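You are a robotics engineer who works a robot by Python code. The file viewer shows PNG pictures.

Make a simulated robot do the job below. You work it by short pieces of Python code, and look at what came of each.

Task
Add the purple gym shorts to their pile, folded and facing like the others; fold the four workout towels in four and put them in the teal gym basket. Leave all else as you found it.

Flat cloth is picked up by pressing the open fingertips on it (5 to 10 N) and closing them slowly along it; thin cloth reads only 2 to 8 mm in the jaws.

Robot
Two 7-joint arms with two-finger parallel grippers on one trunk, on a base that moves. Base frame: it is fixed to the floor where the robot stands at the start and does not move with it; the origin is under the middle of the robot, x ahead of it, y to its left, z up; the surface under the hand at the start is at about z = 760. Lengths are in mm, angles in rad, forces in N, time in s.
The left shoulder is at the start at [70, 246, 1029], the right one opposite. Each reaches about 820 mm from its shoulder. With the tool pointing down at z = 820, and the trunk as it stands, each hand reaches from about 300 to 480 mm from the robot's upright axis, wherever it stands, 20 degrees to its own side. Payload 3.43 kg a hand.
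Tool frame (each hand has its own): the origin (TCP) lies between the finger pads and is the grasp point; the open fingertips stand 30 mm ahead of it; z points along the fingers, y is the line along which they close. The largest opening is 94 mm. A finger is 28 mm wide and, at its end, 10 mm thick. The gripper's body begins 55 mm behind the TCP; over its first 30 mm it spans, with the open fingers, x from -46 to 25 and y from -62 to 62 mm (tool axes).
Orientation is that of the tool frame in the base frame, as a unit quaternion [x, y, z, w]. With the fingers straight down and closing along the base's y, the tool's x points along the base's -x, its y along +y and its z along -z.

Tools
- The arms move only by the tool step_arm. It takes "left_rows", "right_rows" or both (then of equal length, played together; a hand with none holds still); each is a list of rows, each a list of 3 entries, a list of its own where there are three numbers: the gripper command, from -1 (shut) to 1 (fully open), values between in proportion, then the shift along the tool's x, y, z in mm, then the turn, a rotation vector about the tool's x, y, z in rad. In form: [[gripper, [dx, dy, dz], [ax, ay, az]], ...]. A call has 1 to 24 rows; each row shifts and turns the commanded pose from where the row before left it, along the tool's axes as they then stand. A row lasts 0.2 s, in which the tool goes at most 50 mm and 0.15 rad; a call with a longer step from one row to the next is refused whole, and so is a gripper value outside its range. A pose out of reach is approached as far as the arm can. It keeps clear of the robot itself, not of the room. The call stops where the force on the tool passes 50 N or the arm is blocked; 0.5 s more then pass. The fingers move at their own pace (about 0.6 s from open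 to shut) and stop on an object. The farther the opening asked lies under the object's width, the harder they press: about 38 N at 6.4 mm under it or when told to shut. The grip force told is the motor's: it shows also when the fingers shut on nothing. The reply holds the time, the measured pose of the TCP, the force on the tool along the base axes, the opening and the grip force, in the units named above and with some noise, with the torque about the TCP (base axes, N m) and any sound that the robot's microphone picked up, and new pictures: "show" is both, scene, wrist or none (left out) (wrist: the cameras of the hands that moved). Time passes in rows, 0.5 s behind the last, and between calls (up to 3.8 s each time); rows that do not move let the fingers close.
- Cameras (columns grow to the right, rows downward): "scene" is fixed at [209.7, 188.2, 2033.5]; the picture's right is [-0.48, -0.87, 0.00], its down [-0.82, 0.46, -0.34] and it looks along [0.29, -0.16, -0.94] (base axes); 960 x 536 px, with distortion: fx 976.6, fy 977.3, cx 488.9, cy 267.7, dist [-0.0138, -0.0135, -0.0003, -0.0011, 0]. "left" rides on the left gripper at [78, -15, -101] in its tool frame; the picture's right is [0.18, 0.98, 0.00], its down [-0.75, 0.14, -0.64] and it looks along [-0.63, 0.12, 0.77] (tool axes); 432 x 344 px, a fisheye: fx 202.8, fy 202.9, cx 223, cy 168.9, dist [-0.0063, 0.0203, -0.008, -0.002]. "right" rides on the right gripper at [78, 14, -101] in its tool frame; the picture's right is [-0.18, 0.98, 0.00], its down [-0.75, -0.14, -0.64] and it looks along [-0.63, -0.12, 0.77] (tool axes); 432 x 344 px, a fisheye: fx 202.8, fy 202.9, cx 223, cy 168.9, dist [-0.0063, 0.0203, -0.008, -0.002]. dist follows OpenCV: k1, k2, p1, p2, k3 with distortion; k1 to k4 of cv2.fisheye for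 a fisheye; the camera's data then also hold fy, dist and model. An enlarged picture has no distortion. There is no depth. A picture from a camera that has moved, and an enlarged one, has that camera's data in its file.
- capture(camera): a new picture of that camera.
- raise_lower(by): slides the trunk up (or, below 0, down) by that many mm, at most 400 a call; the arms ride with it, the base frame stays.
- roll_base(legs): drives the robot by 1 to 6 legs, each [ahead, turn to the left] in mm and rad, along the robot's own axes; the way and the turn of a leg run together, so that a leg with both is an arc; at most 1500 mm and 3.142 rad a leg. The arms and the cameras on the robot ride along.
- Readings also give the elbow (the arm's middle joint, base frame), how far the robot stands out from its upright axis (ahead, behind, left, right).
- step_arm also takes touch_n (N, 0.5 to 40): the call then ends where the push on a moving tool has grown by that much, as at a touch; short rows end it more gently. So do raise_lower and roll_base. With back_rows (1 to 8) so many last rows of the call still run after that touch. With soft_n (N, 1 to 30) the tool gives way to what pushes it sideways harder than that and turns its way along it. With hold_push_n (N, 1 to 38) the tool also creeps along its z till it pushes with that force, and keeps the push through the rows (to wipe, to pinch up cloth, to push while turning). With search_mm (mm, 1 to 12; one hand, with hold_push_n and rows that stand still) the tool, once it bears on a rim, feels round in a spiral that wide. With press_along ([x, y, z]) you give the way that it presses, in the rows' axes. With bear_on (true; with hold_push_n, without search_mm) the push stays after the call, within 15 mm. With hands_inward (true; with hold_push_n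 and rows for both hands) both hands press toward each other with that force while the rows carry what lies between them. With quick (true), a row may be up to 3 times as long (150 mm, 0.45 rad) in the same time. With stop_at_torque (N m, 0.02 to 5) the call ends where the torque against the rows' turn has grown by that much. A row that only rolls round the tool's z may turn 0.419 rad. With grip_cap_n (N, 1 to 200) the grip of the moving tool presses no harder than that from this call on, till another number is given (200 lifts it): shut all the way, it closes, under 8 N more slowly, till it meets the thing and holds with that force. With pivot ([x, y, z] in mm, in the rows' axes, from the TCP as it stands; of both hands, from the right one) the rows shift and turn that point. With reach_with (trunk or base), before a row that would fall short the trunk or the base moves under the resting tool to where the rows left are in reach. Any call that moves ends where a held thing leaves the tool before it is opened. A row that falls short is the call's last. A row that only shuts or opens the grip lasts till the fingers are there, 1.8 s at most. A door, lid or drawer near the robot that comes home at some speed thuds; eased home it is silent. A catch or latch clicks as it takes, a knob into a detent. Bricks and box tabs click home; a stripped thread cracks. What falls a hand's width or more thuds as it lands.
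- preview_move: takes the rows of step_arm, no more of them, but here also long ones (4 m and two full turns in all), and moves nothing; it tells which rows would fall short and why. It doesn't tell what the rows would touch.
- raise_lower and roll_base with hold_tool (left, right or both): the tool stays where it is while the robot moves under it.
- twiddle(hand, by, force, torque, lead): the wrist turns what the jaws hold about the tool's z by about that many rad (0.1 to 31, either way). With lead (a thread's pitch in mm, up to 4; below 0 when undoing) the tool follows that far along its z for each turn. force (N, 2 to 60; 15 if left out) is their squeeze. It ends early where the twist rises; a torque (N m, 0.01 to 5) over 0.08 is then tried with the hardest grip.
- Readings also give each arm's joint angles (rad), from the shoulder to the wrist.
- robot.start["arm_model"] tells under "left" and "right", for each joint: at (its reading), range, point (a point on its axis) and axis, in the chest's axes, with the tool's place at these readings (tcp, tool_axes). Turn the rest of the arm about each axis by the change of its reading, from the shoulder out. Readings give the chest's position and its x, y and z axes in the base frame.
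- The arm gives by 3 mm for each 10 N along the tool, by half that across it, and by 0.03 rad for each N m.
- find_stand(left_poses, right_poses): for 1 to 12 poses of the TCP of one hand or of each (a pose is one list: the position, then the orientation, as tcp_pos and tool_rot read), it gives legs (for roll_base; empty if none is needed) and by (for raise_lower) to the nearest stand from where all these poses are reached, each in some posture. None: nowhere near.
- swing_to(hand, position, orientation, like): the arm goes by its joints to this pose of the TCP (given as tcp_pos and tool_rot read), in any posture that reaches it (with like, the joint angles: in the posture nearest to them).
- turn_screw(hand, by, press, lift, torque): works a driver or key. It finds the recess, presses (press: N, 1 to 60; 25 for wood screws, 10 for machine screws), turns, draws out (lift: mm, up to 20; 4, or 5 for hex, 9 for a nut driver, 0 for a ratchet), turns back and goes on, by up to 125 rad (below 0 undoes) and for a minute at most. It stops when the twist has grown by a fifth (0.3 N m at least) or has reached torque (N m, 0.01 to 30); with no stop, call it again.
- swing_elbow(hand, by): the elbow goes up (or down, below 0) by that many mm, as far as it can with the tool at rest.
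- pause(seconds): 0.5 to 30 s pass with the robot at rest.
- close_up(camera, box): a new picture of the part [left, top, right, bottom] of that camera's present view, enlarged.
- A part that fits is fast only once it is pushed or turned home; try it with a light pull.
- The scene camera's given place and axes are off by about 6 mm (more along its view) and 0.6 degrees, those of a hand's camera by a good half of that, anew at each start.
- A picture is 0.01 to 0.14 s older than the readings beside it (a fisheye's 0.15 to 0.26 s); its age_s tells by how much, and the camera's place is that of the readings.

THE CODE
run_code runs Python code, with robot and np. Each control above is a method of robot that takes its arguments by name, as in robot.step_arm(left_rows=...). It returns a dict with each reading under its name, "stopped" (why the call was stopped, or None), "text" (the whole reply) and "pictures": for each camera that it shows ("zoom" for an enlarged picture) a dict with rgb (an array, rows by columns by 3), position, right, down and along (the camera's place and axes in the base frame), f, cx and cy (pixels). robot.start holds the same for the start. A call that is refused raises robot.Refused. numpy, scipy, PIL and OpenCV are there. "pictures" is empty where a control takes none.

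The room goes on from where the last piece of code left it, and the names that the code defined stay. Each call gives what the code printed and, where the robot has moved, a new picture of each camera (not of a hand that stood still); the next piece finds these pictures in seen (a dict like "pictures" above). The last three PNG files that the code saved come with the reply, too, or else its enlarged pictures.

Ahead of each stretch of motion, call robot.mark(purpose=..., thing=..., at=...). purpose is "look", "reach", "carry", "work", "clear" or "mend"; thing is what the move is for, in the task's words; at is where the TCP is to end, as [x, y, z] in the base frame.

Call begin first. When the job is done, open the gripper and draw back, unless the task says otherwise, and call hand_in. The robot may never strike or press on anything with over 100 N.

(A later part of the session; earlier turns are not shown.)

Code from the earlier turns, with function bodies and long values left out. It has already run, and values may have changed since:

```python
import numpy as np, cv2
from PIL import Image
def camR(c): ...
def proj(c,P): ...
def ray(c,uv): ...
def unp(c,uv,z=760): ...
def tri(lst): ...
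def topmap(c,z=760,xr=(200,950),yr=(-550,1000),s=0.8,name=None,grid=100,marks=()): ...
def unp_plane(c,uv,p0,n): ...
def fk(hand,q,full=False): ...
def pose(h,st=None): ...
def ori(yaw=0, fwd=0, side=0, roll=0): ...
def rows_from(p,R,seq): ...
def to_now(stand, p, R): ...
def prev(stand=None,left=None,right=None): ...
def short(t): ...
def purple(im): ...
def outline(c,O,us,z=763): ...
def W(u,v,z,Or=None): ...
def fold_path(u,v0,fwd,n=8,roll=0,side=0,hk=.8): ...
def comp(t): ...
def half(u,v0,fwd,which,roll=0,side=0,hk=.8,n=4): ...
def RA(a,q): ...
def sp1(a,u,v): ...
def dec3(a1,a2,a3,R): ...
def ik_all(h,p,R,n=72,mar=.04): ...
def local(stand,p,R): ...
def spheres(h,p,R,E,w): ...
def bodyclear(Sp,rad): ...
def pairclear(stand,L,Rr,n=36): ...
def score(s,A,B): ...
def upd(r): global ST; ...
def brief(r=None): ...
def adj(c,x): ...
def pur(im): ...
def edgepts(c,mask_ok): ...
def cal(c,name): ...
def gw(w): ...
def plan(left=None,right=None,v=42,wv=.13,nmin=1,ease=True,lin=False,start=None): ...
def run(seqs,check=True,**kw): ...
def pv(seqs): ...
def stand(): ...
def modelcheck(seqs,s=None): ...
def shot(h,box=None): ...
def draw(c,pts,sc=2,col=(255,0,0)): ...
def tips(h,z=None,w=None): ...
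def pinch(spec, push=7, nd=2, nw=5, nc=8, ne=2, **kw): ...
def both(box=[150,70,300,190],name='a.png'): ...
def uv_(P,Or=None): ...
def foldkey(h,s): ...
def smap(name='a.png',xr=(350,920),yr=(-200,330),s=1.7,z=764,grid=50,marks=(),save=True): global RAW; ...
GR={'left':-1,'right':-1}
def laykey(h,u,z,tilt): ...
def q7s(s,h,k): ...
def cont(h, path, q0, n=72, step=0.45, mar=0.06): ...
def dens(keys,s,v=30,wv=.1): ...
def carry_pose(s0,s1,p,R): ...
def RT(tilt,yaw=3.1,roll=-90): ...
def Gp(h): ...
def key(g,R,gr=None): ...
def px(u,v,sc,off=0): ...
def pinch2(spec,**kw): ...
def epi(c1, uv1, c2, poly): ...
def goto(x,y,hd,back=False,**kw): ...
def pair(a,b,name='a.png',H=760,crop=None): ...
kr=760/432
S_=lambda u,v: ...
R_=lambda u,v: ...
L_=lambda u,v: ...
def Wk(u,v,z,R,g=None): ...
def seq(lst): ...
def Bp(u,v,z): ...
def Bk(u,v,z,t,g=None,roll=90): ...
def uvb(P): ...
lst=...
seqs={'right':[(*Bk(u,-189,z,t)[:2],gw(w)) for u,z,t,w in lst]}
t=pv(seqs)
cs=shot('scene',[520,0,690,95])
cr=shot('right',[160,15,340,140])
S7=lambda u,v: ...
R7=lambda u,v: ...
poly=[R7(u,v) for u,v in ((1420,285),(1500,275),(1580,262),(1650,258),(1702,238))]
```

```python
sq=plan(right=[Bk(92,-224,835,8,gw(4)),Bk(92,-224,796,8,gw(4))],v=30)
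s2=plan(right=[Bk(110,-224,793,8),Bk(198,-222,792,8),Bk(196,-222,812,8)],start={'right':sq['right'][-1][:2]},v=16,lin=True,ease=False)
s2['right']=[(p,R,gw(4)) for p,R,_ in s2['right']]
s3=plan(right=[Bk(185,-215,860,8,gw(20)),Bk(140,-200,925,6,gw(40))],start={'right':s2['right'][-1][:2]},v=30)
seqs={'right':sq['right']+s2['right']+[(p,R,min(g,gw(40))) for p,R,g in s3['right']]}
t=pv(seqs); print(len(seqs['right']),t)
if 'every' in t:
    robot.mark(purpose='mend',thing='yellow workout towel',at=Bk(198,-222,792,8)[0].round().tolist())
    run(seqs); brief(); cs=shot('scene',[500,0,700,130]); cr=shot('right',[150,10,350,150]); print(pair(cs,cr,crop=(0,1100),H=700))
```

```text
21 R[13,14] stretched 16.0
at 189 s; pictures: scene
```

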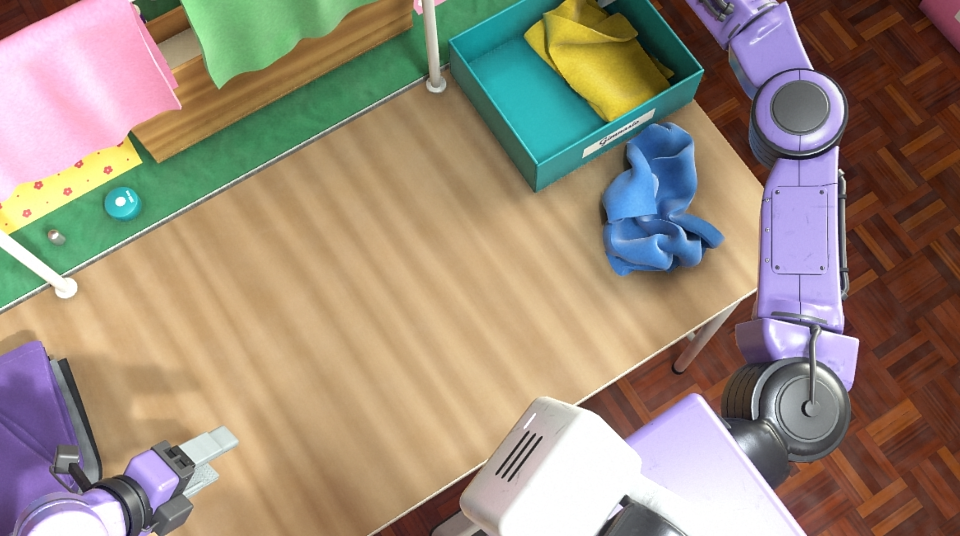

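```python
GR['right']=gw(30)
sq=plan(right=[Bk(92,-224,835,8,gw(4)),Bk(92,-224,796,8,gw(4))],v=30)
s2=plan(right=[Bk(110,-224,793,9),Bk(200,-222,792,18),Bk(198,-222,812,18)],start={'right':sq['right'][-1][:2]},v=16,lin=True,ease=False)
s2['right']=[(p,R,gw(4)) for p,R,_ in s2['right']]
GR['right']=gw(4)
s3=plan(right=[Bk(185,-215,860,14,gw(20)),Bk(140,-200,925,6,gw(40))],start={'right':s2['right'][-1][:2]},v=30)
seqs={'right':sq['right']+s2['right']+s3['right']}
t=pv(seqs); print(len(seqs['right']),t)
if 'every' in t:
    robot.mark(purpose='mend',thing='yellow workout towel',at=Bk(200,-222,792,18)[0].round().tolist())
    run(seqs); brief(); cs=shot('scene',[500,0,700,130]); cr=shot('right',[150,10,350,150]); print(pair(cs,cr,crop=(0,1100),H=700))
```

```text
21 every row is in reach
rows 21 err {'right': 0.4} stop None ["right joints allow a turn about the tool's z of: [4.363, -2.094]"]
t=193.2 stop=None base=[141.8, 82.8, 0.086] chest z=1091.1
 left: p=[504.4, 388.7, 917.4] F=[0.9, -1.1, 0.0] w=50.2 gf=0.2 q=[1.695, 1.728, 1.347, 2.236, -0.695, -1.225, -2.253] el=[148.0, 620.0, 1083.0]
 right: p=[817.2, -339.4, 955.0] F=[-0.1, 0.6, 0.5] w=40.3 gf=0.0 q=[1.826, 0.84, 1.236, 0.846, -0.799, -1.773, -1.014] el=[462.0, -335.0, 1136.0]
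1100
at 193 s; pictures: scene, right, a.png
```

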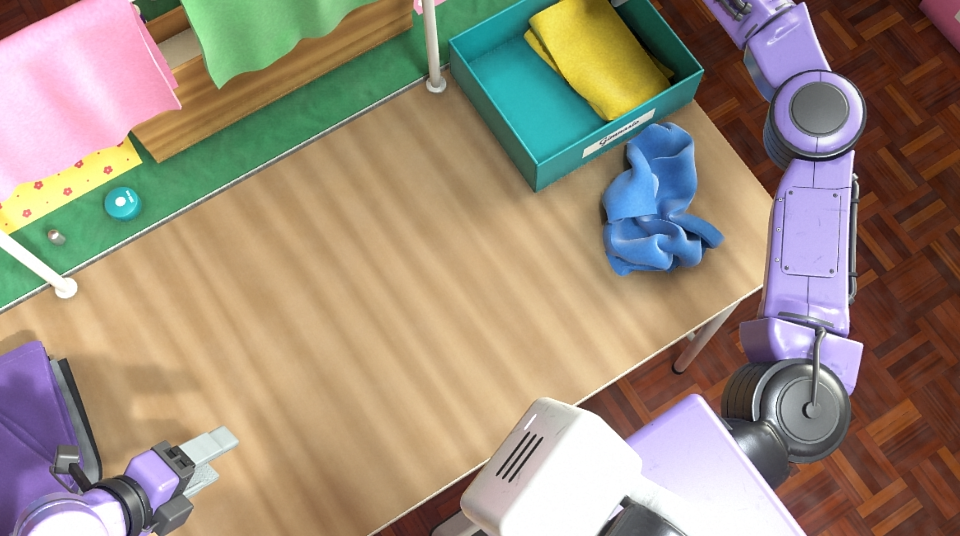

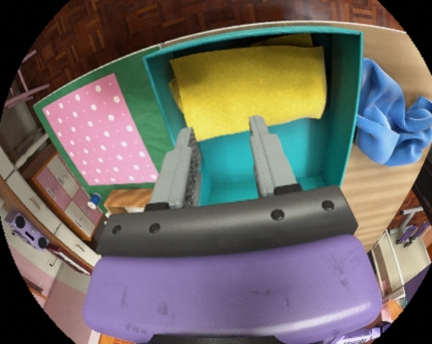

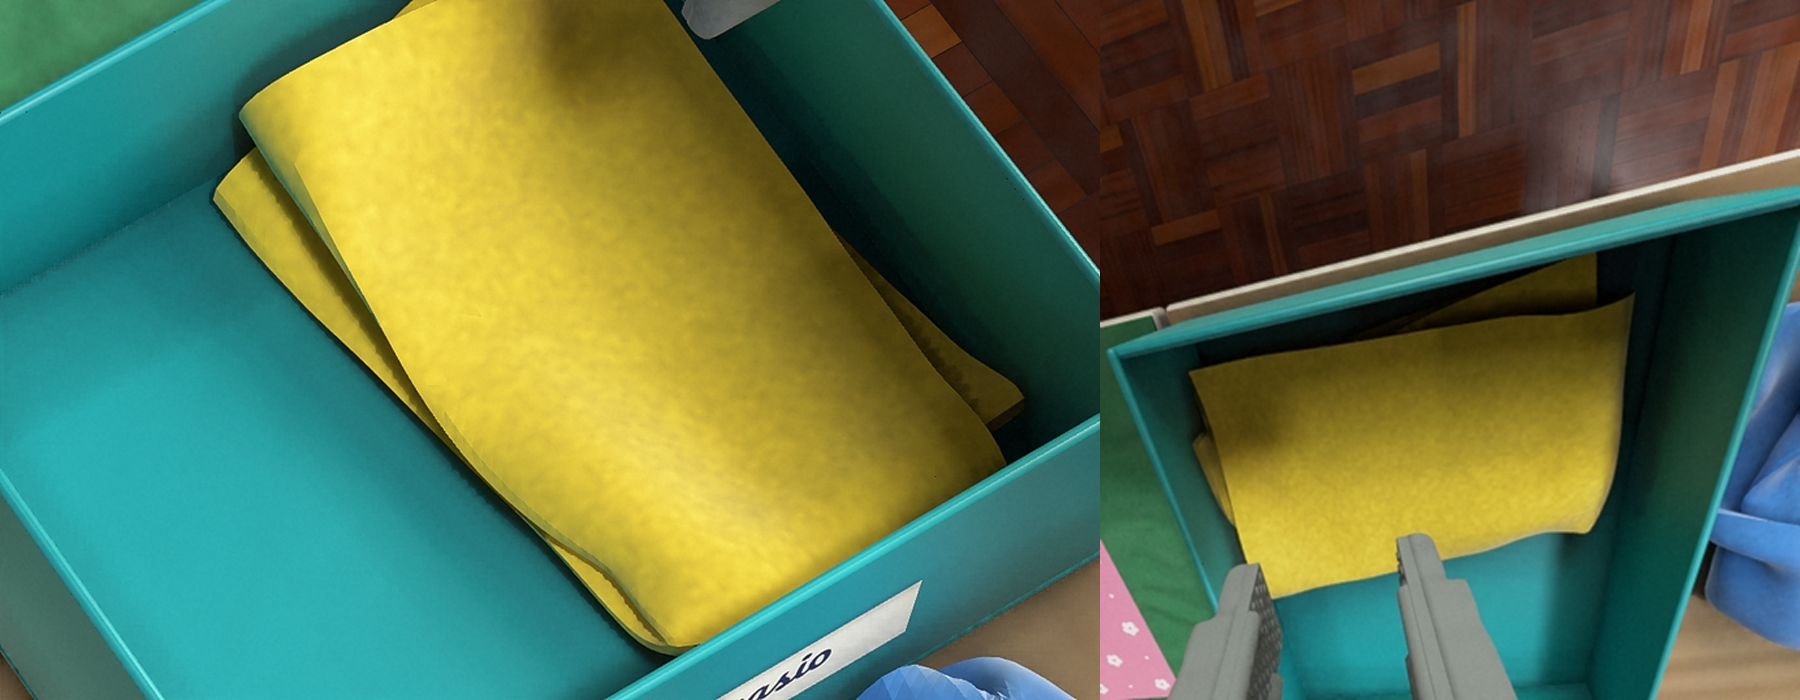

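```python
bs=shot('scene',[585,115,745,285]); br=shot('right',[352,50,432,175]); bl=shot('left',[292,90,340,150])
print(pair(bs,br,crop=(330,1060)))
Image.fromarray(draw(bl,[],2)).save('b.png')
```

```text
730
at 193 s; pictures: a.png, b.png
```

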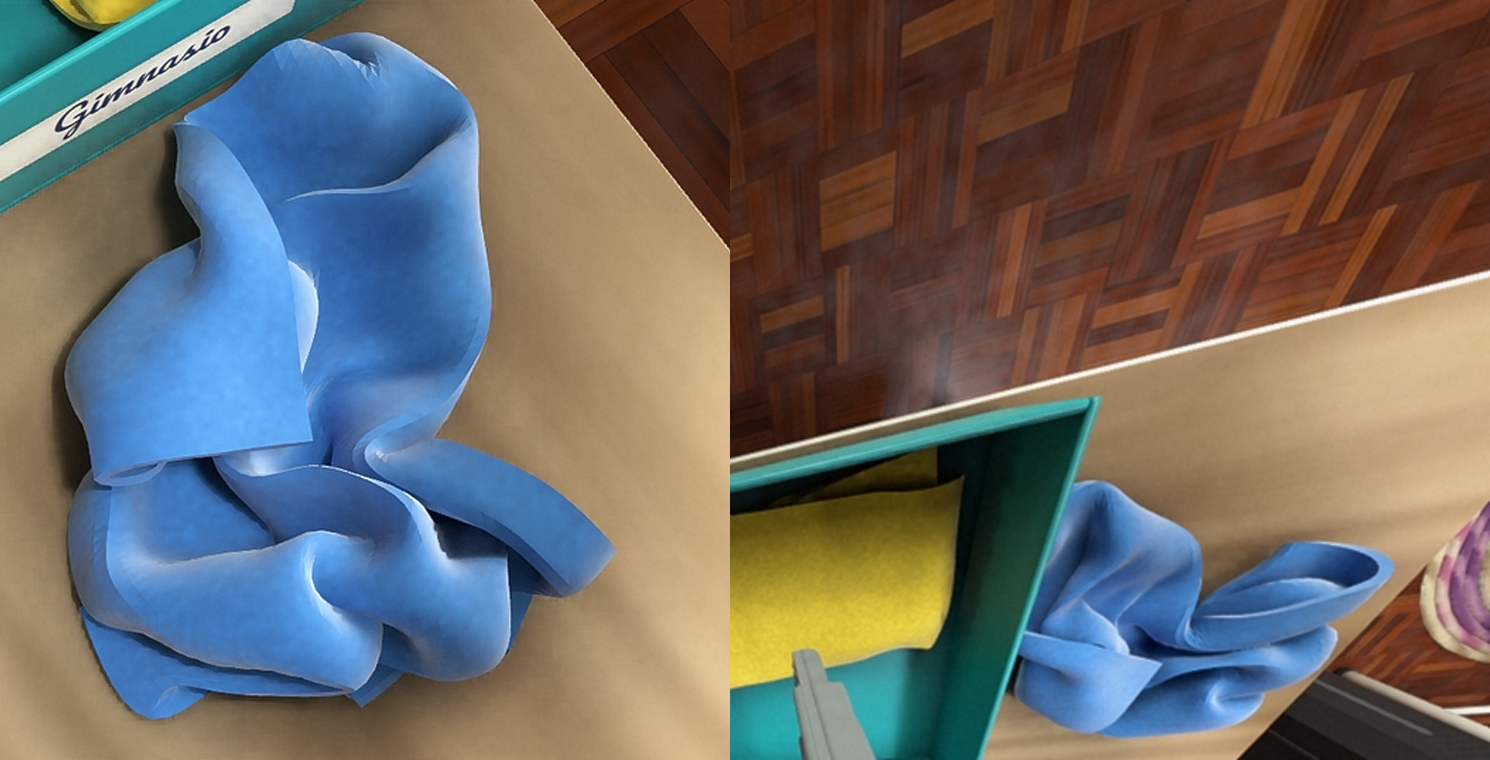

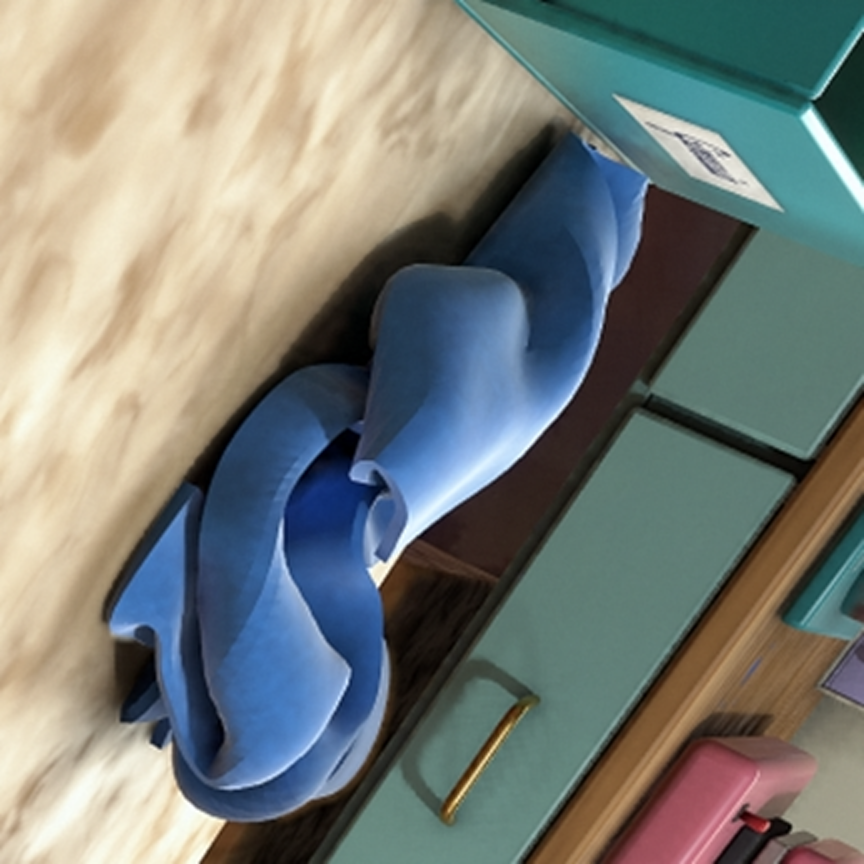

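```python
Sb=lambda u,v:px(u+330,v,760/538); Rb=lambda u,v:px(u,v,kr,730); Lb=lambda u,v:px(u,v,2)
print('corner',tri([(bs,Sb(312,440)),(br,Rb(1162,661))]),tri([(bs,Sb(312,440)),(br,Rb(1162,661)),(bl,Lb(380,563))]))
poly=[Rb(u,v) for u,v in ((1162,661),(1120,654),(1080,645),(1050,637),(1026,631))]
for q in ((305,390),(297,330),(287,262),(255,195)): print('edge1',epi(bs,Sb(*q),br,poly))
poly=[Rb(u,v) for u,v in ((1162,661),(1140,692),(1120,715),(1100,733))]
for q in ((260,449),(210,457),(160,463),(110,474)): print('edge2',epi(bs,Sb(*q),br,poly))
print('white bump',tri([(bs,Sb(318,300)),(br,Rb(1112,625))]))
print('fold right',tri([(bs,Sb(367,455)),(br,Rb(1188,635))]))
poly=[Rb(u,v) for u,v in ((1140,690),(1180,672),(1230,662),(1280,650),(1330,628))]
for q in ((230,470),(280,474),(330,465),(380,482),(420,505)): print('ridge near',epi(bs,Sb(*q),br,poly))
print('bottom corner',tri([(bs,Sb(360,707)),(bl,Lb(122,720))]),unp(bs,[Sb(360,707),Sb(150,718),Sb(78,608)],765))
```

```text
corner (array([ 545.2, -267.5,  805.1]), [0.8, 0.8]) (array([ 543.5, -266.8,  799.1]), [4.1, 3.6, 4.5])
edge1 (array([ 560. , -273. ,  807.5]), [0.0, 0.0])
edge1 (array([ 576.4, -279.2,  813.3]), [0.0, 0.0])
edge1 (array([ 595.6, -286.6,  818.7]), [0.0, 0.0])
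edge1 (array([ 622.3, -293.3,  810.4]), [0.0, 0.0])
edge2 (array([ 549.5, -249.6,  810. ]), [0.1, 0.1])
edge2 (array([ 553.7, -234.2,  812.4]), [0.1, 0.1])
edge2 (array([ 558.9, -219.3,  814.1]), [0.0, 0.0])
edge2 (array([ 561.8, -206.9,  812.2]), [2.9, 2.9])
white bump (array([ 585.7, -295.6,  800.2]), [0.3, 0.3])
fold right (array([ 534.4, -282.6,  798.6]), [1.4, 1.4])
ridge near (array([ 547.6, -242.1,  805. ]), [2.9, 2.9])
ridge near (array([ 540.3, -251.6,  807.2]), [0.0, 0.0])
ridge near (array([ 533.7, -264.3,  813.5]), [0.1, 0.1])
ridge near (array([ 520.3, -272.3,  819.1]), [0.1, 0.1])
ridge near (array([ 507.9, -278. ,  821.1]), [0.1, 0.1])
bottom corner (array([ 472.8, -247.8,  761.6]), [2.0, 2.0]) [[ 474.07405399 -247.17469129  765.        ]
 [ 502.19653666 -188.59283513  765.        ]
 [ 543.80010058 -187.89320078  765.        ]]
at 193 s; pictures: none, as the robot has not moved
```

```python
Rb_=RT(50,75,-90); e2=np.array([.26,.97,0]); e1=np.array([.95,-.3,0]); Cb=np.array([545,-267.5,805])
gpre=Cb+15*e1-32*e2+[0,0,22]
sq=plan(right=[key([680,-350,925],RT(22,60,0),gw(30)),key(gpre+[5,-12,25],RT(46,73,-80),gw(24)),key(gpre,Rb_,gw(24))],v=32,wv=.13)
print(Rb_.as_matrix().round(2)); t=pv(sq); print(len(sq['right']),t,modelcheck(sq))
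if 'every' in t:
    robot.mark(purpose='reach',thing='blue workout towel',at=sq['right'][-1][0].round().tolist())
    run(sq); brief(); cs=shot('scene',[585,150,745,285]); cr=shot('right',[140,70,300,200]); print(pair(cs,cr,crop=(300,1060)))
```

```text
[[-0.97  0.17  0.2 ]
 [ 0.26  0.62  0.74]
 [-0.    0.77 -0.64]]
18 every row is in reach [178, 187, 196, 204, 210, 213, 171, 215, 215, 215, 215, 214, 213, 203, 185, 166, 144, 131]
rows 18 err {'right': 2.1} stop None ["right joints allow a turn about the tool's z of: [2.793, -4.189]"]
t=197.1 stop=None base=[141.8, 82.8, 0.086] chest z=1090.8
 left: p=[504.3, 388.6, 917.4] F=[0.1, -1.0, -0.2] w=50.2 gf=0.0 q=[1.695, 1.728, 1.347, 2.236, -0.695, -1.225, -2.253] el=[148.0, 620.0, 1082.0]
 right: p=[544.9, -323.1, 846.3] F=[-0.9, 1.7, 0.3] w=24.3 gf=0.1 q=[1.876, 1.962, 1.016, 1.838, -0.44, -1.431, 0.421] el=[182.0, -442.0, 1050.0]
760
at 197 s; pictures: scene, right, a.png
```

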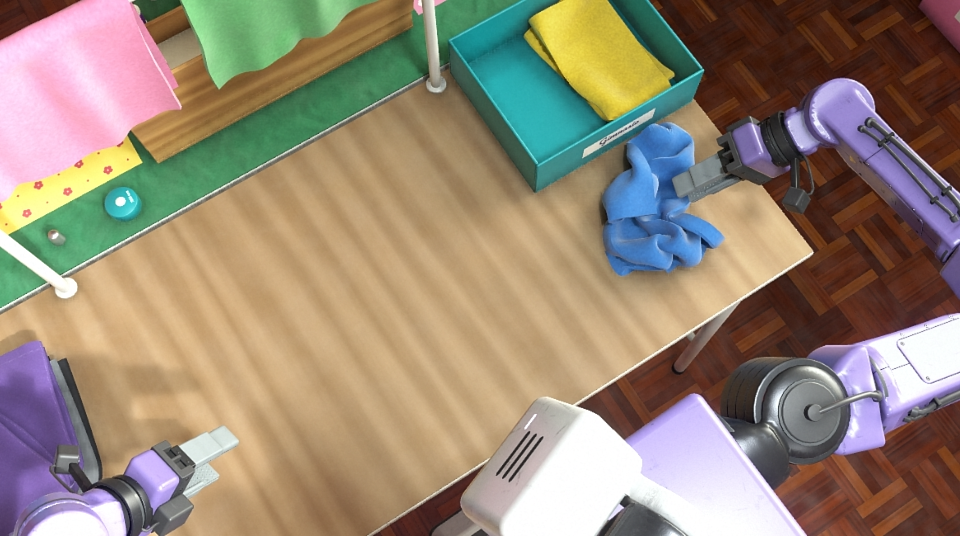

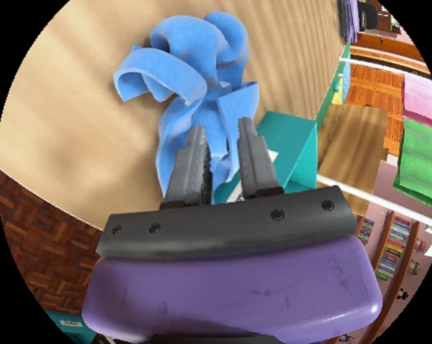

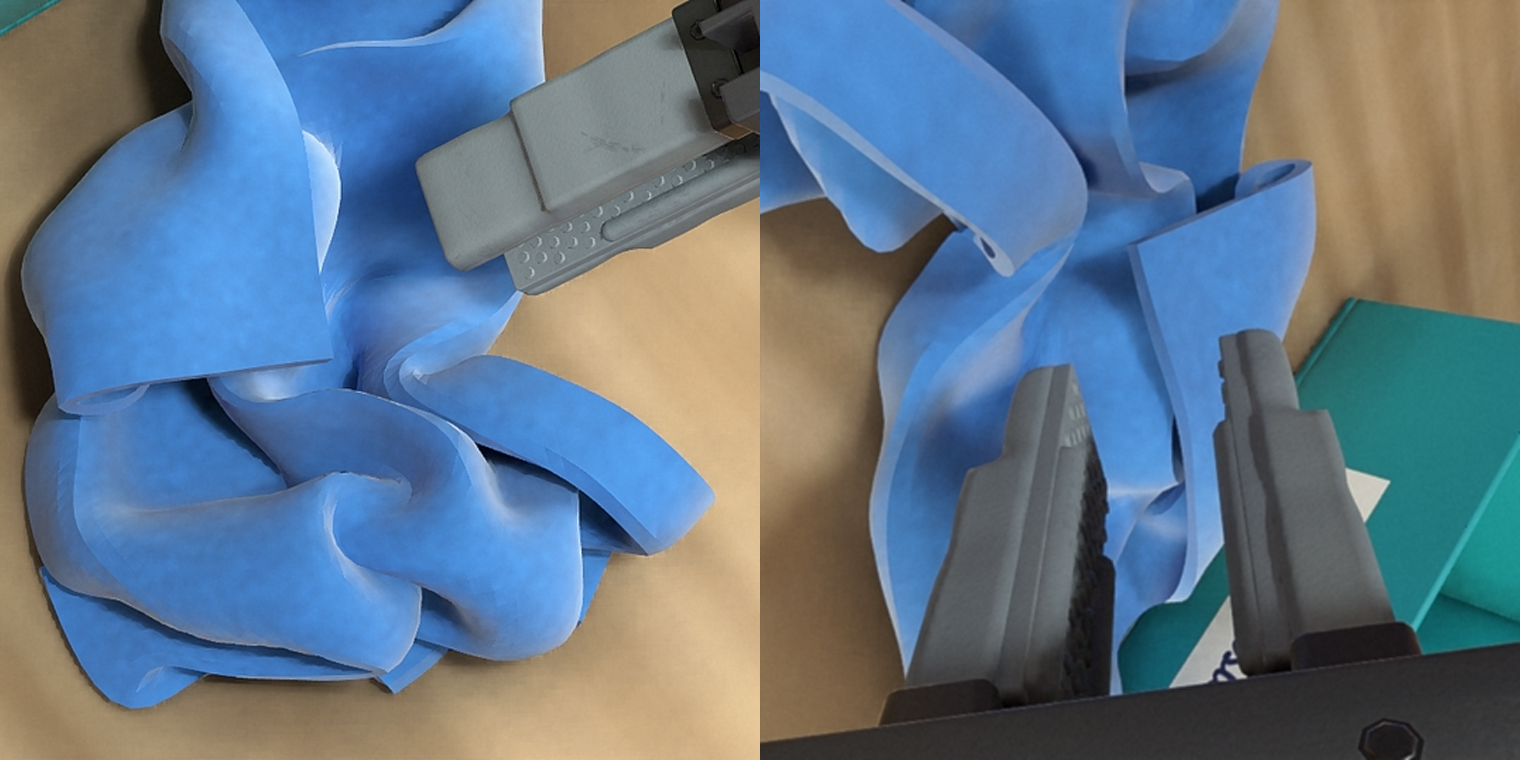

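```python
S8=lambda u,v:px(u+300,v,760/538); R8=lambda u,v:px(u,v,kr,760)
Cb,e=tri([(cs,S8(330,358)),(cr,R8(1134,247))]); print(Cb,e)
poly=[R8(u,v) for u,v in ((1134,247),(1160,350),(1185,450),(1192,520))]
print([epi(cs,S8(*q),cr,poly) for q in ((322,290),(314,220))])
gt=Cb+18*e1+19*e2; gt[2]=Cb[2]+3
sq=plan(right=[key(gt-30*e2+[0,0,1],Rb_,gw(28)),key(gt,Rb_,gw(28))],v=12,lin=True,ease=False)
sq['right']+=[(*key(gt,Rb_)[:2],gw(16)),(*key(gt+[0,0,2],Rb_)[:2],-1),(*key(gt+[0,0,2],Rb_)[:2],-1)]
t=pv(sq); print(len(sq['right']),t)
if 'every' in t and e[0]<3:
    robot.mark(purpose='reach',thing='blue workout towel',at=sq['right'][-1][0].round().tolist())
    run(sq); brief(); cs=shot('scene',[585,150,745,285]); cr=shot('right',[140,70,300,200]); print(pair(cs,cr,crop=(300,1060)))
```

```text
[ 545.6 -267.6  799. ] [1.8, 1.8]
[(array([ 562.6, -275.1,  802.3]), [0.0, 0.0]), (array([ 578.2, -281.9,  805.6]), [0.2, 0.2])]
9 every row is in reach
rows 9 err {'right': 1.1} stop None ["right joints allow a turn about the tool's z of: [2.793, -4.014]"]
t=204.3 stop=None base=[141.8, 82.8, 0.086] chest z=1090.8
 left: p=[504.3, 388.6, 917.4] F=[0.5, -1.0, -0.3] w=50.2 gf=0.0 q=[1.695, 1.728, 1.347, 2.236, -0.695, -1.225, -2.253] el=[148.0, 620.0, 1082.0]
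 right: p=[562.4, -277.1, 824.0] F=[-1.1, 1.6, 0.0] w=2.7 gf=36.0 q=[1.888, 1.866, 0.902, 1.888, -0.501, -1.22, 0.36] el=[208.0, -446.0, 1054.0]
760
at 204 s; pictures: scene, right, a.png
```

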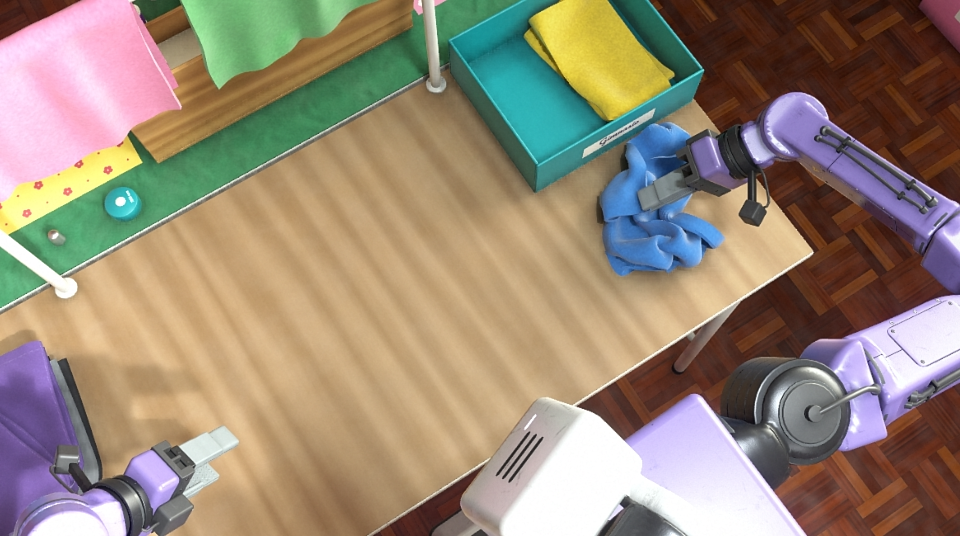

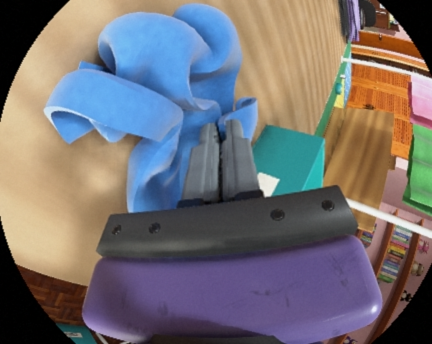

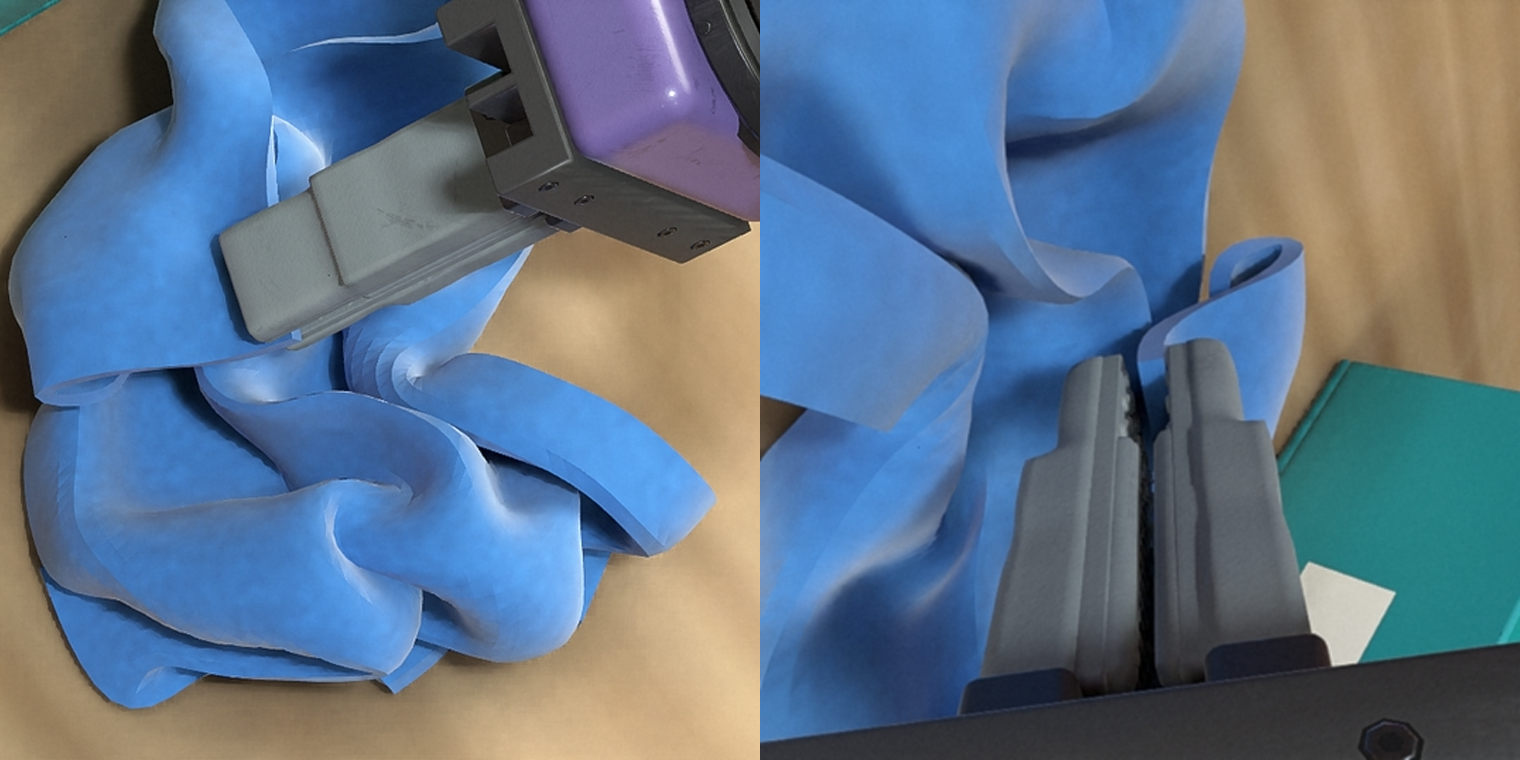

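```python
g=Gp('right')
sq=plan(right=[key(g+[-5,10,120],Rb_),key([570,-170,1100],RT(52,78,-90)),key([600,-50,1280],RT(55,80,-90))],v=34)
t=pv(sq); print(len(sq['right']),t,modelcheck(sq))
if 'every' in t:
    robot.mark(purpose='carry',thing='blue workout towel',at=sq['right'][-1][0].round().tolist())
    run(sq); brief()
```

```text
18 every row is in reach [122, 148, 180, 210, 210, 211, 212, 213, 215, 215, 215, 215, 214, 210, 205, 200, 194, 190]
rows 18 err {'right': 1.8} stop None ["right joints allow a turn about the tool's z of: [1.571, -4.887]"]
t=208.4 stop=None base=[141.8, 82.8, 0.086] chest z=1090.8
 left: p=[504.3, 388.6, 917.4] F=[0.2, -1.4, -0.1] w=50.2 gf=0.0 q=[1.695, 1.728, 1.347, 2.236, -0.695, -1.225, -2.253] el=[148.0, 620.0, 1082.0]
 right: p=[594.3, -73.1, 1297.4] F=[-1.1, 1.6, -0.4] w=2.7 gf=36.0 q=[2.241, 1.117, 1.698, 1.67, -0.157, -1.669, 1.632] el=[375.0, -394.0, 1189.0]
at 208 s; pictures: scene, right
```

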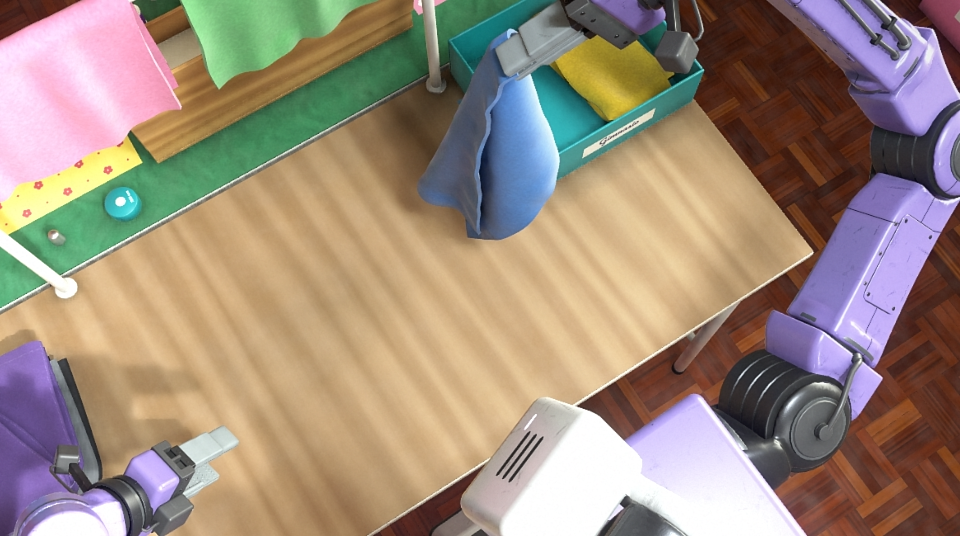

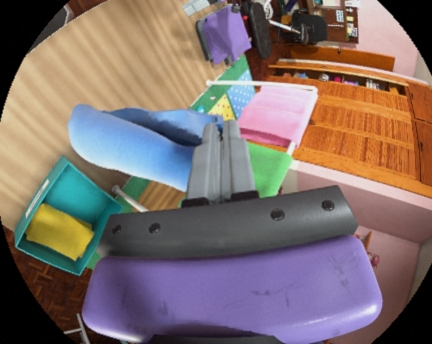

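```python
cs=shot('scene',[405,20,575,250]); cl=shot('left',[265,90,425,200]); cr=shot('right',[60,90,230,200])
print(pair(cs,cl,crop=(300,1060))); Image.fromarray(draw(cr,[],2)).save('b.png')
```

```text
760
at 213 s; pictures: a.png, b.png
```

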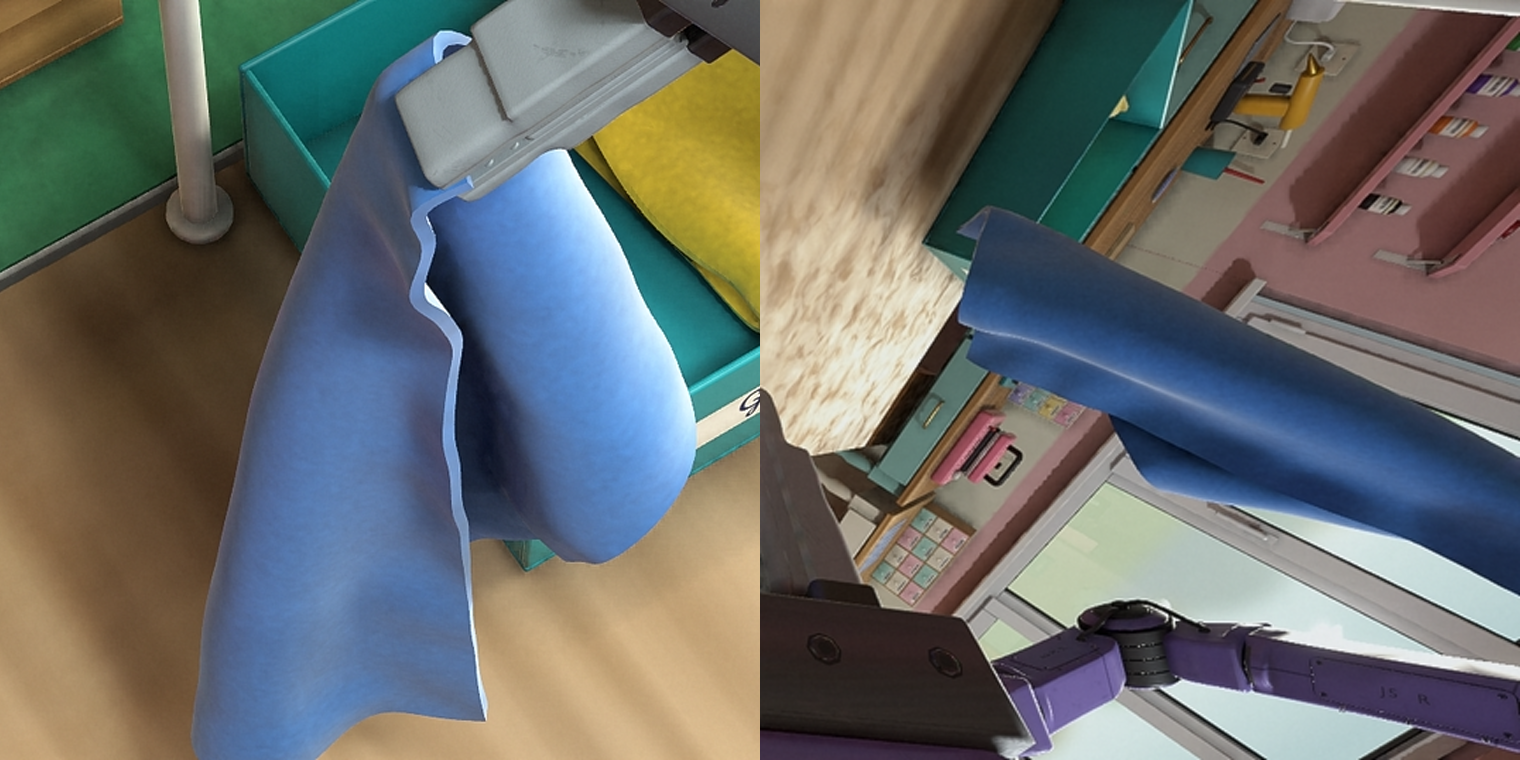

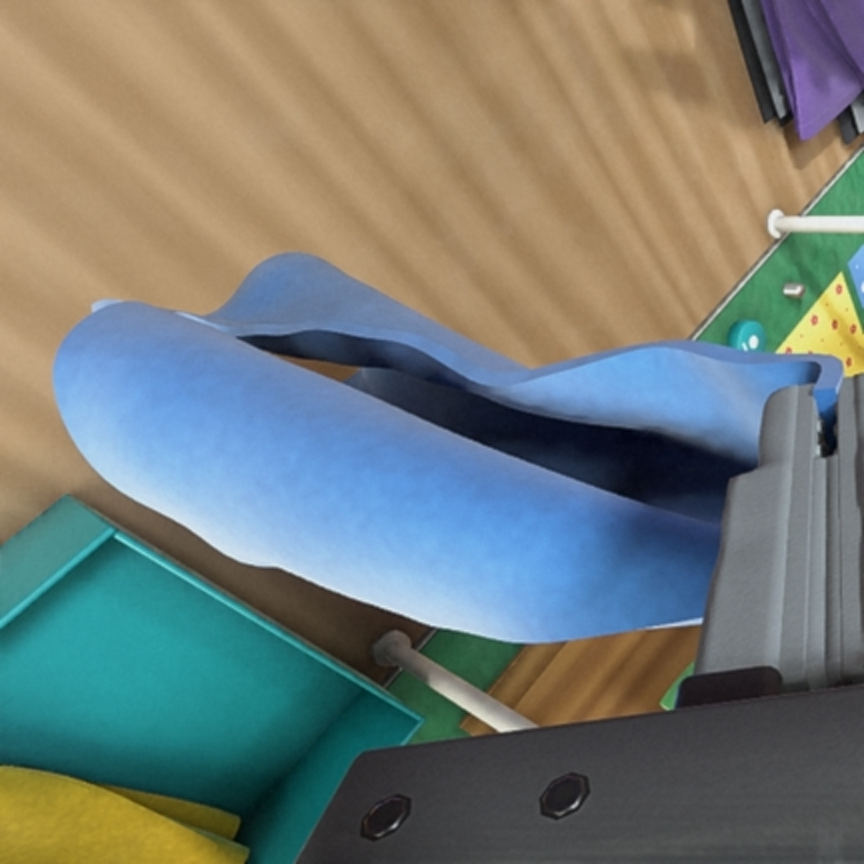

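```python
L8=lambda u,v:px(u,v,kr,760); R2_=lambda u,v:px(u,v,2)
print(tri([(cs,S8(486,720)),(cl,L8(968,359))]),tri([(cs,S8(486,720)),(cr,R2_(93,306))]))
poly=[L8(u,v) for u,v in ((968,359),(1030,388),(1110,415),(1180,455),(1300,500),(1400,537),(1500,585))]
for q in ((478,660),(468,580),(460,510),(450,430),(456,345)): print('long',epi(cs,S8(*q),cl,poly))
poly=[L8(u,v) for u,v in ((968,359),(970,345),(974,332),(958,318),(965,285),(978,240),(990,207))]
for q in ((440,716),(400,712),(360,722),(320,755)): print('short',epi(cs,S8(*q),cl,poly))
print(Gp('right'))
cs2=shot('scene',[420,190,540,275]); cl2=shot('left',[285,110,340,160]); print(pair(cs2,cl2,crop=(300,1060)))
```

```text
(array([577.4, -71.8, 880.9]), [0.6, 0.6]) (array([582.1, -73.4, 871.9]), [1.2, 1.2])
long (array([577.8, -65.3, 949.7]), [0.1, 0.1])
long (array([ 580.4,  -59.9, 1021.9]), [0.0, 0.0])
long (array([ 581. ,  -54.8, 1082.7]), [0.2, 0.2])
long (array([ 585.7,  -52.2, 1134.5]), [0.1, 0.1])
long (array([ 586.8,  -53.3, 1186.9]), [0.1, 0.1])
short (array([589.4, -58. , 876.9]), [0.0, 0.0])
short (array([605. , -49.5, 856.6]), [0.1, 0.1])
short (array([608.5, -33.5, 858.1]), [0.1, 0.1])
short (array([601.4, -12. , 865.4]), [0.0, 0.0])
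[ 598.56541847  -48.9893407  1280.06557433]
760
at 217 s; pictures: a.png
```

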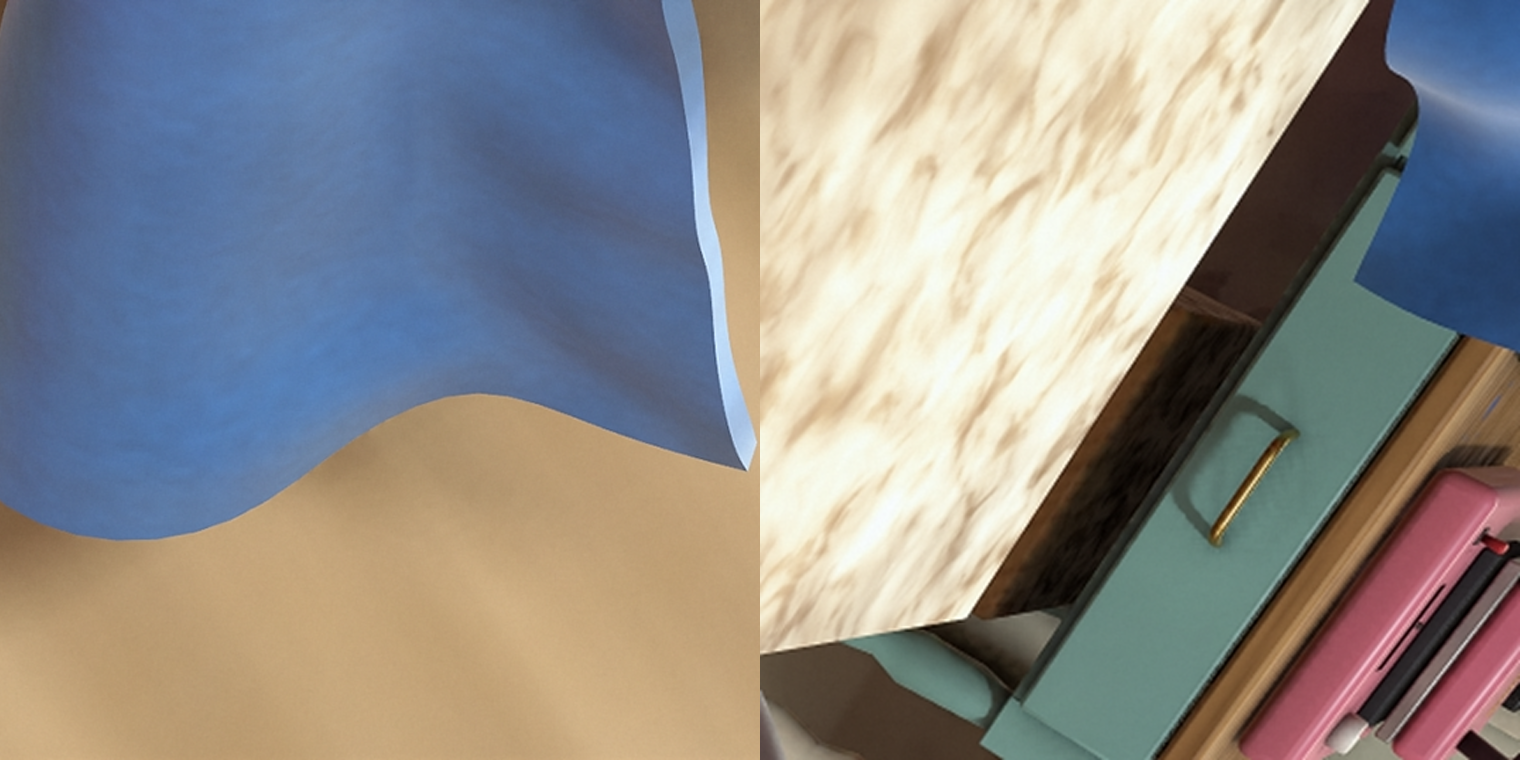

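```python
sq=plan(right=[key([640,0,1295],RT(55,50,-90)),key([700,60,1305],RT(55,15,-90))],left=[key([560,230,930],RT(70,-40,-45),gw(45)),key([595,95,925],ori(-15,88),gw(44))],v=28,wv=.11)
t=pv(sq); print(len(sq['left']),t,modelcheck(sq))
```

```text
23 L[11,12,13,14,15,16,17,18,19,20,21,22,23] joint 4 14.0 [190, 190, 190, 190, 189, 188, 187, 186, -999, -999, -999, -999, -999, -999, -999, -999, -999, -999, -999, 80, 77, 74, 73]
at 220 s; pictures: scene
```

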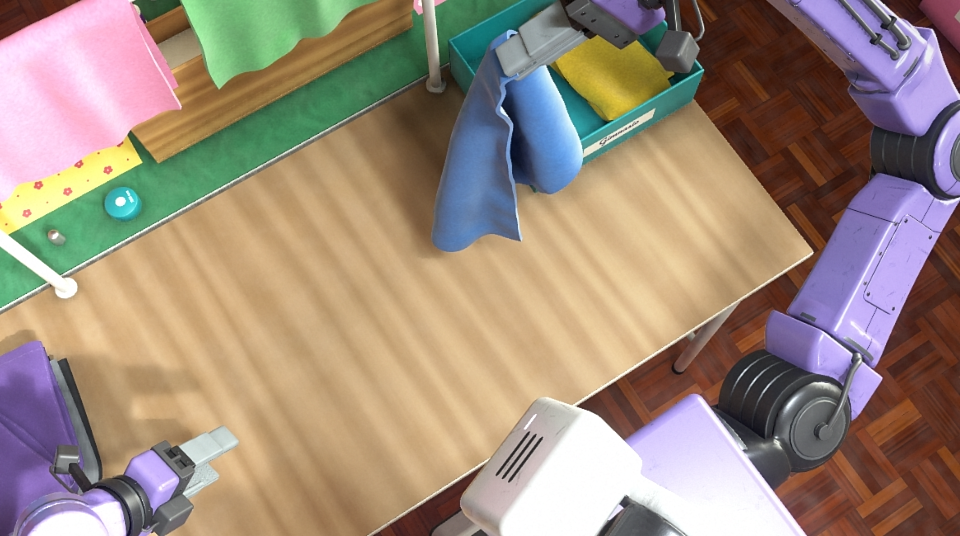

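```python
for mid,end,yw in (([640,280,940],[625,100,925],-25),([640,280,940],[625,100,925],-35),([660,260,960],[640,90,950],-30),([620,260,920],[610,80,915],-35)):
    sq=plan(right=[key([650,0,1295],RT(55,50,-90)),key([715,55,1305],RT(55,15,-90))],left=[key(mid,RT(70,-50,-45),gw(45)),key(end,ori(yw,88),gw(44))],v=28,wv=.11)
    print(mid,end,yw,len(sq['left']),pv(sq))
    p,R=local(stand(),*sq['left'][-1][:2]); Q,E,w=ik_all('left',p,R,24); print(np.c_[Q,E][::2].round(1))
```

```text
[640, 280, 940] [625, 100, 925] -25 22 every row is in reach
[[ 2.300e+00 -2.000e-01  5.000e-01  2.300e+00 -2.600e+00 -1.800e+00
  -2.800e+00  3.005e+02  1.790e+02  1.644e+02]
 [ 1.600e+00  6.000e-01  1.000e+00  2.300e+00 -9.000e-01  1.500e+00
  -1.600e+00  3.264e+02  3.837e+02 -6.400e+00]
 [ 2.000e+00  2.000e-01  7.000e-01  2.300e+00 -8.000e-01  1.700e+00
  -1.200e+00  3.387e+02  2.957e+02  1.000e+02]
 [ 2.300e+00 -2.000e-01  5.000e-01  2.300e+00 -6.000e-01  1.800e+00
  -8.000e-01  3.005e+02  1.790e+02  1.644e+02]
 [ 1.000e-01  5.000e-01  2.300e+00  2.300e+00 -7.000e-01  8.000e-01
  -2.500e+00  1.260e+02  3.586e+02 -2.625e+02]
 [ 7.000e-01  7.000e-01  1.800e+00  2.300e+00 -9.000e-01  1.100e+00
  -2.000e+00  2.238e+02  4.140e+02 -1.813e+02]
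 [ 1.300e+00  7.000e-01  1.200e+00  2.300e+00 -9.000e-01  1.400e+00
  -1.700e+00  3.017e+02  4.090e+02 -6.670e+01]]
[640, 280, 940] [625, 100, 925] -35 21 every row is in reach
[[ 9.000e-01  8.000e-01  1.700e+00  2.300e+00  2.800e+00 -8.000e-01
   1.800e+00  2.402e+02  4.436e+02 -1.293e+02]
 [ 1.800e+00  6.000e-01  8.000e-01  2.300e+00 -1.000e+00  1.300e+00
  -1.200e+00  3.226e+02  3.826e+02  4.770e+01]
 [ 2.200e+00  2.000e-01  5.000e-01  2.300e+00 -9.000e-01  1.600e+00
  -9.000e-01  3.248e+02  2.770e+02  1.371e+02]
 [ 2.400e+00 -3.000e-01  4.000e-01  2.300e+00 -8.000e-01  1.800e+00
  -6.000e-01  2.824e+02  1.507e+02  1.745e+02]
 [ 3.000e-01  7.000e-01  2.300e+00  2.300e+00 -4.000e-01  6.000e-01
  -2.400e+00  1.540e+02  4.036e+02 -2.298e+02]
 [ 9.000e-01  8.000e-01  1.700e+00  2.300e+00 -8.000e-01  8.000e-01
  -1.800e+00  2.402e+02  4.436e+02 -1.293e+02]
 [ 1.600e+00  7.000e-01  1.000e+00  2.300e+00 -9.000e-01  1.100e+00
  -1.400e+00  3.045e+02  4.183e+02 -9.400e+00]]
[660, 260, 960] [640, 90, 950] -30 21 every row is in reach
[[ 2.400e+00 -1.000e-01  5.000e-01  2.300e+00 -2.800e+00 -1.600e+00
  -2.900e+00  2.913e+02  2.003e+02  1.833e+02]
 [ 1.700e+00  6.000e-01  1.000e+00  2.300e+00 -8.000e-01  1.300e+00
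  -1.500e+00  3.189e+02  3.968e+02  5.200e+00]
 [ 2.100e+00  3.000e-01  7.000e-01  2.300e+00 -8.000e-01  1.500e+00
  -1.100e+00  3.276e+02  3.154e+02  1.163e+02]
 [ 2.400e+00 -1.000e-01  5.000e-01  2.300e+00 -7.000e-01  1.600e+00
  -7.000e-01  2.913e+02  2.003e+02  1.833e+02]
 [ 2.000e-01  4.000e-01  2.400e+00  2.300e+00 -4.000e-01  7.000e-01
  -2.700e+00  1.427e+02  3.472e+02 -2.630e+02]
 [ 7.000e-01  7.000e-01  1.900e+00  2.300e+00 -7.000e-01  9.000e-01
  -2.100e+00  2.297e+02  4.122e+02 -1.777e+02]
 [ 1.400e+00  7.000e-01  1.300e+00  2.300e+00 -8.000e-01  1.200e+00
  -1.700e+00  2.979e+02  4.176e+02 -5.780e+01]]
[620, 260, 920] [610, 80, 915] -35 21 every row is in reach
[[ 2.300e+00 -3.000e-01  4.000e-01  2.300e+00 -2.800e+00 -1.800e+00
  -2.700e+00  2.943e+02  1.572e+02  1.625e+02]
 [ 8.000e-01  8.000e-01  1.700e+00  2.300e+00  2.800e+00 -9.000e-01
   1.700e+00  2.335e+02  4.283e+02 -1.574e+02]
 [ 1.700e+00  5.000e-01  9.000e-01  2.300e+00 -1.000e+00  1.300e+00
  -1.400e+00  3.290e+02  3.778e+02  1.610e+01]
 [ 2.100e+00  2.000e-01  6.000e-01  2.300e+00 -9.000e-01  1.600e+00
  -1.100e+00  3.363e+02  2.790e+02  1.125e+02]
 [ 2.300e+00 -3.000e-01  4.000e-01  2.300e+00 -8.000e-01  1.800e+00
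  -7.000e-01  2.943e+02  1.572e+02  1.625e+02]
 [ 2.000e-01  6.000e-01  2.200e+00  2.300e+00 -5.000e-01  6.000e-01
  -2.500e+00  1.383e+02  3.837e+02 -2.472e+02]
 [ 8.000e-01  8.000e-01  1.700e+00  2.300e+00 -8.000e-01  9.000e-01
  -1.900e+00  2.335e+02  4.283e+02 -1.574e+02]
 [ 1.500e+00  7.000e-01  1.100e+00  2.300e+00 -1.000e+00  1.200e+00
  -1.500e+00  3.070e+02  4.098e+02 -4.180e+01]]
at 220 s; pictures: scene
```

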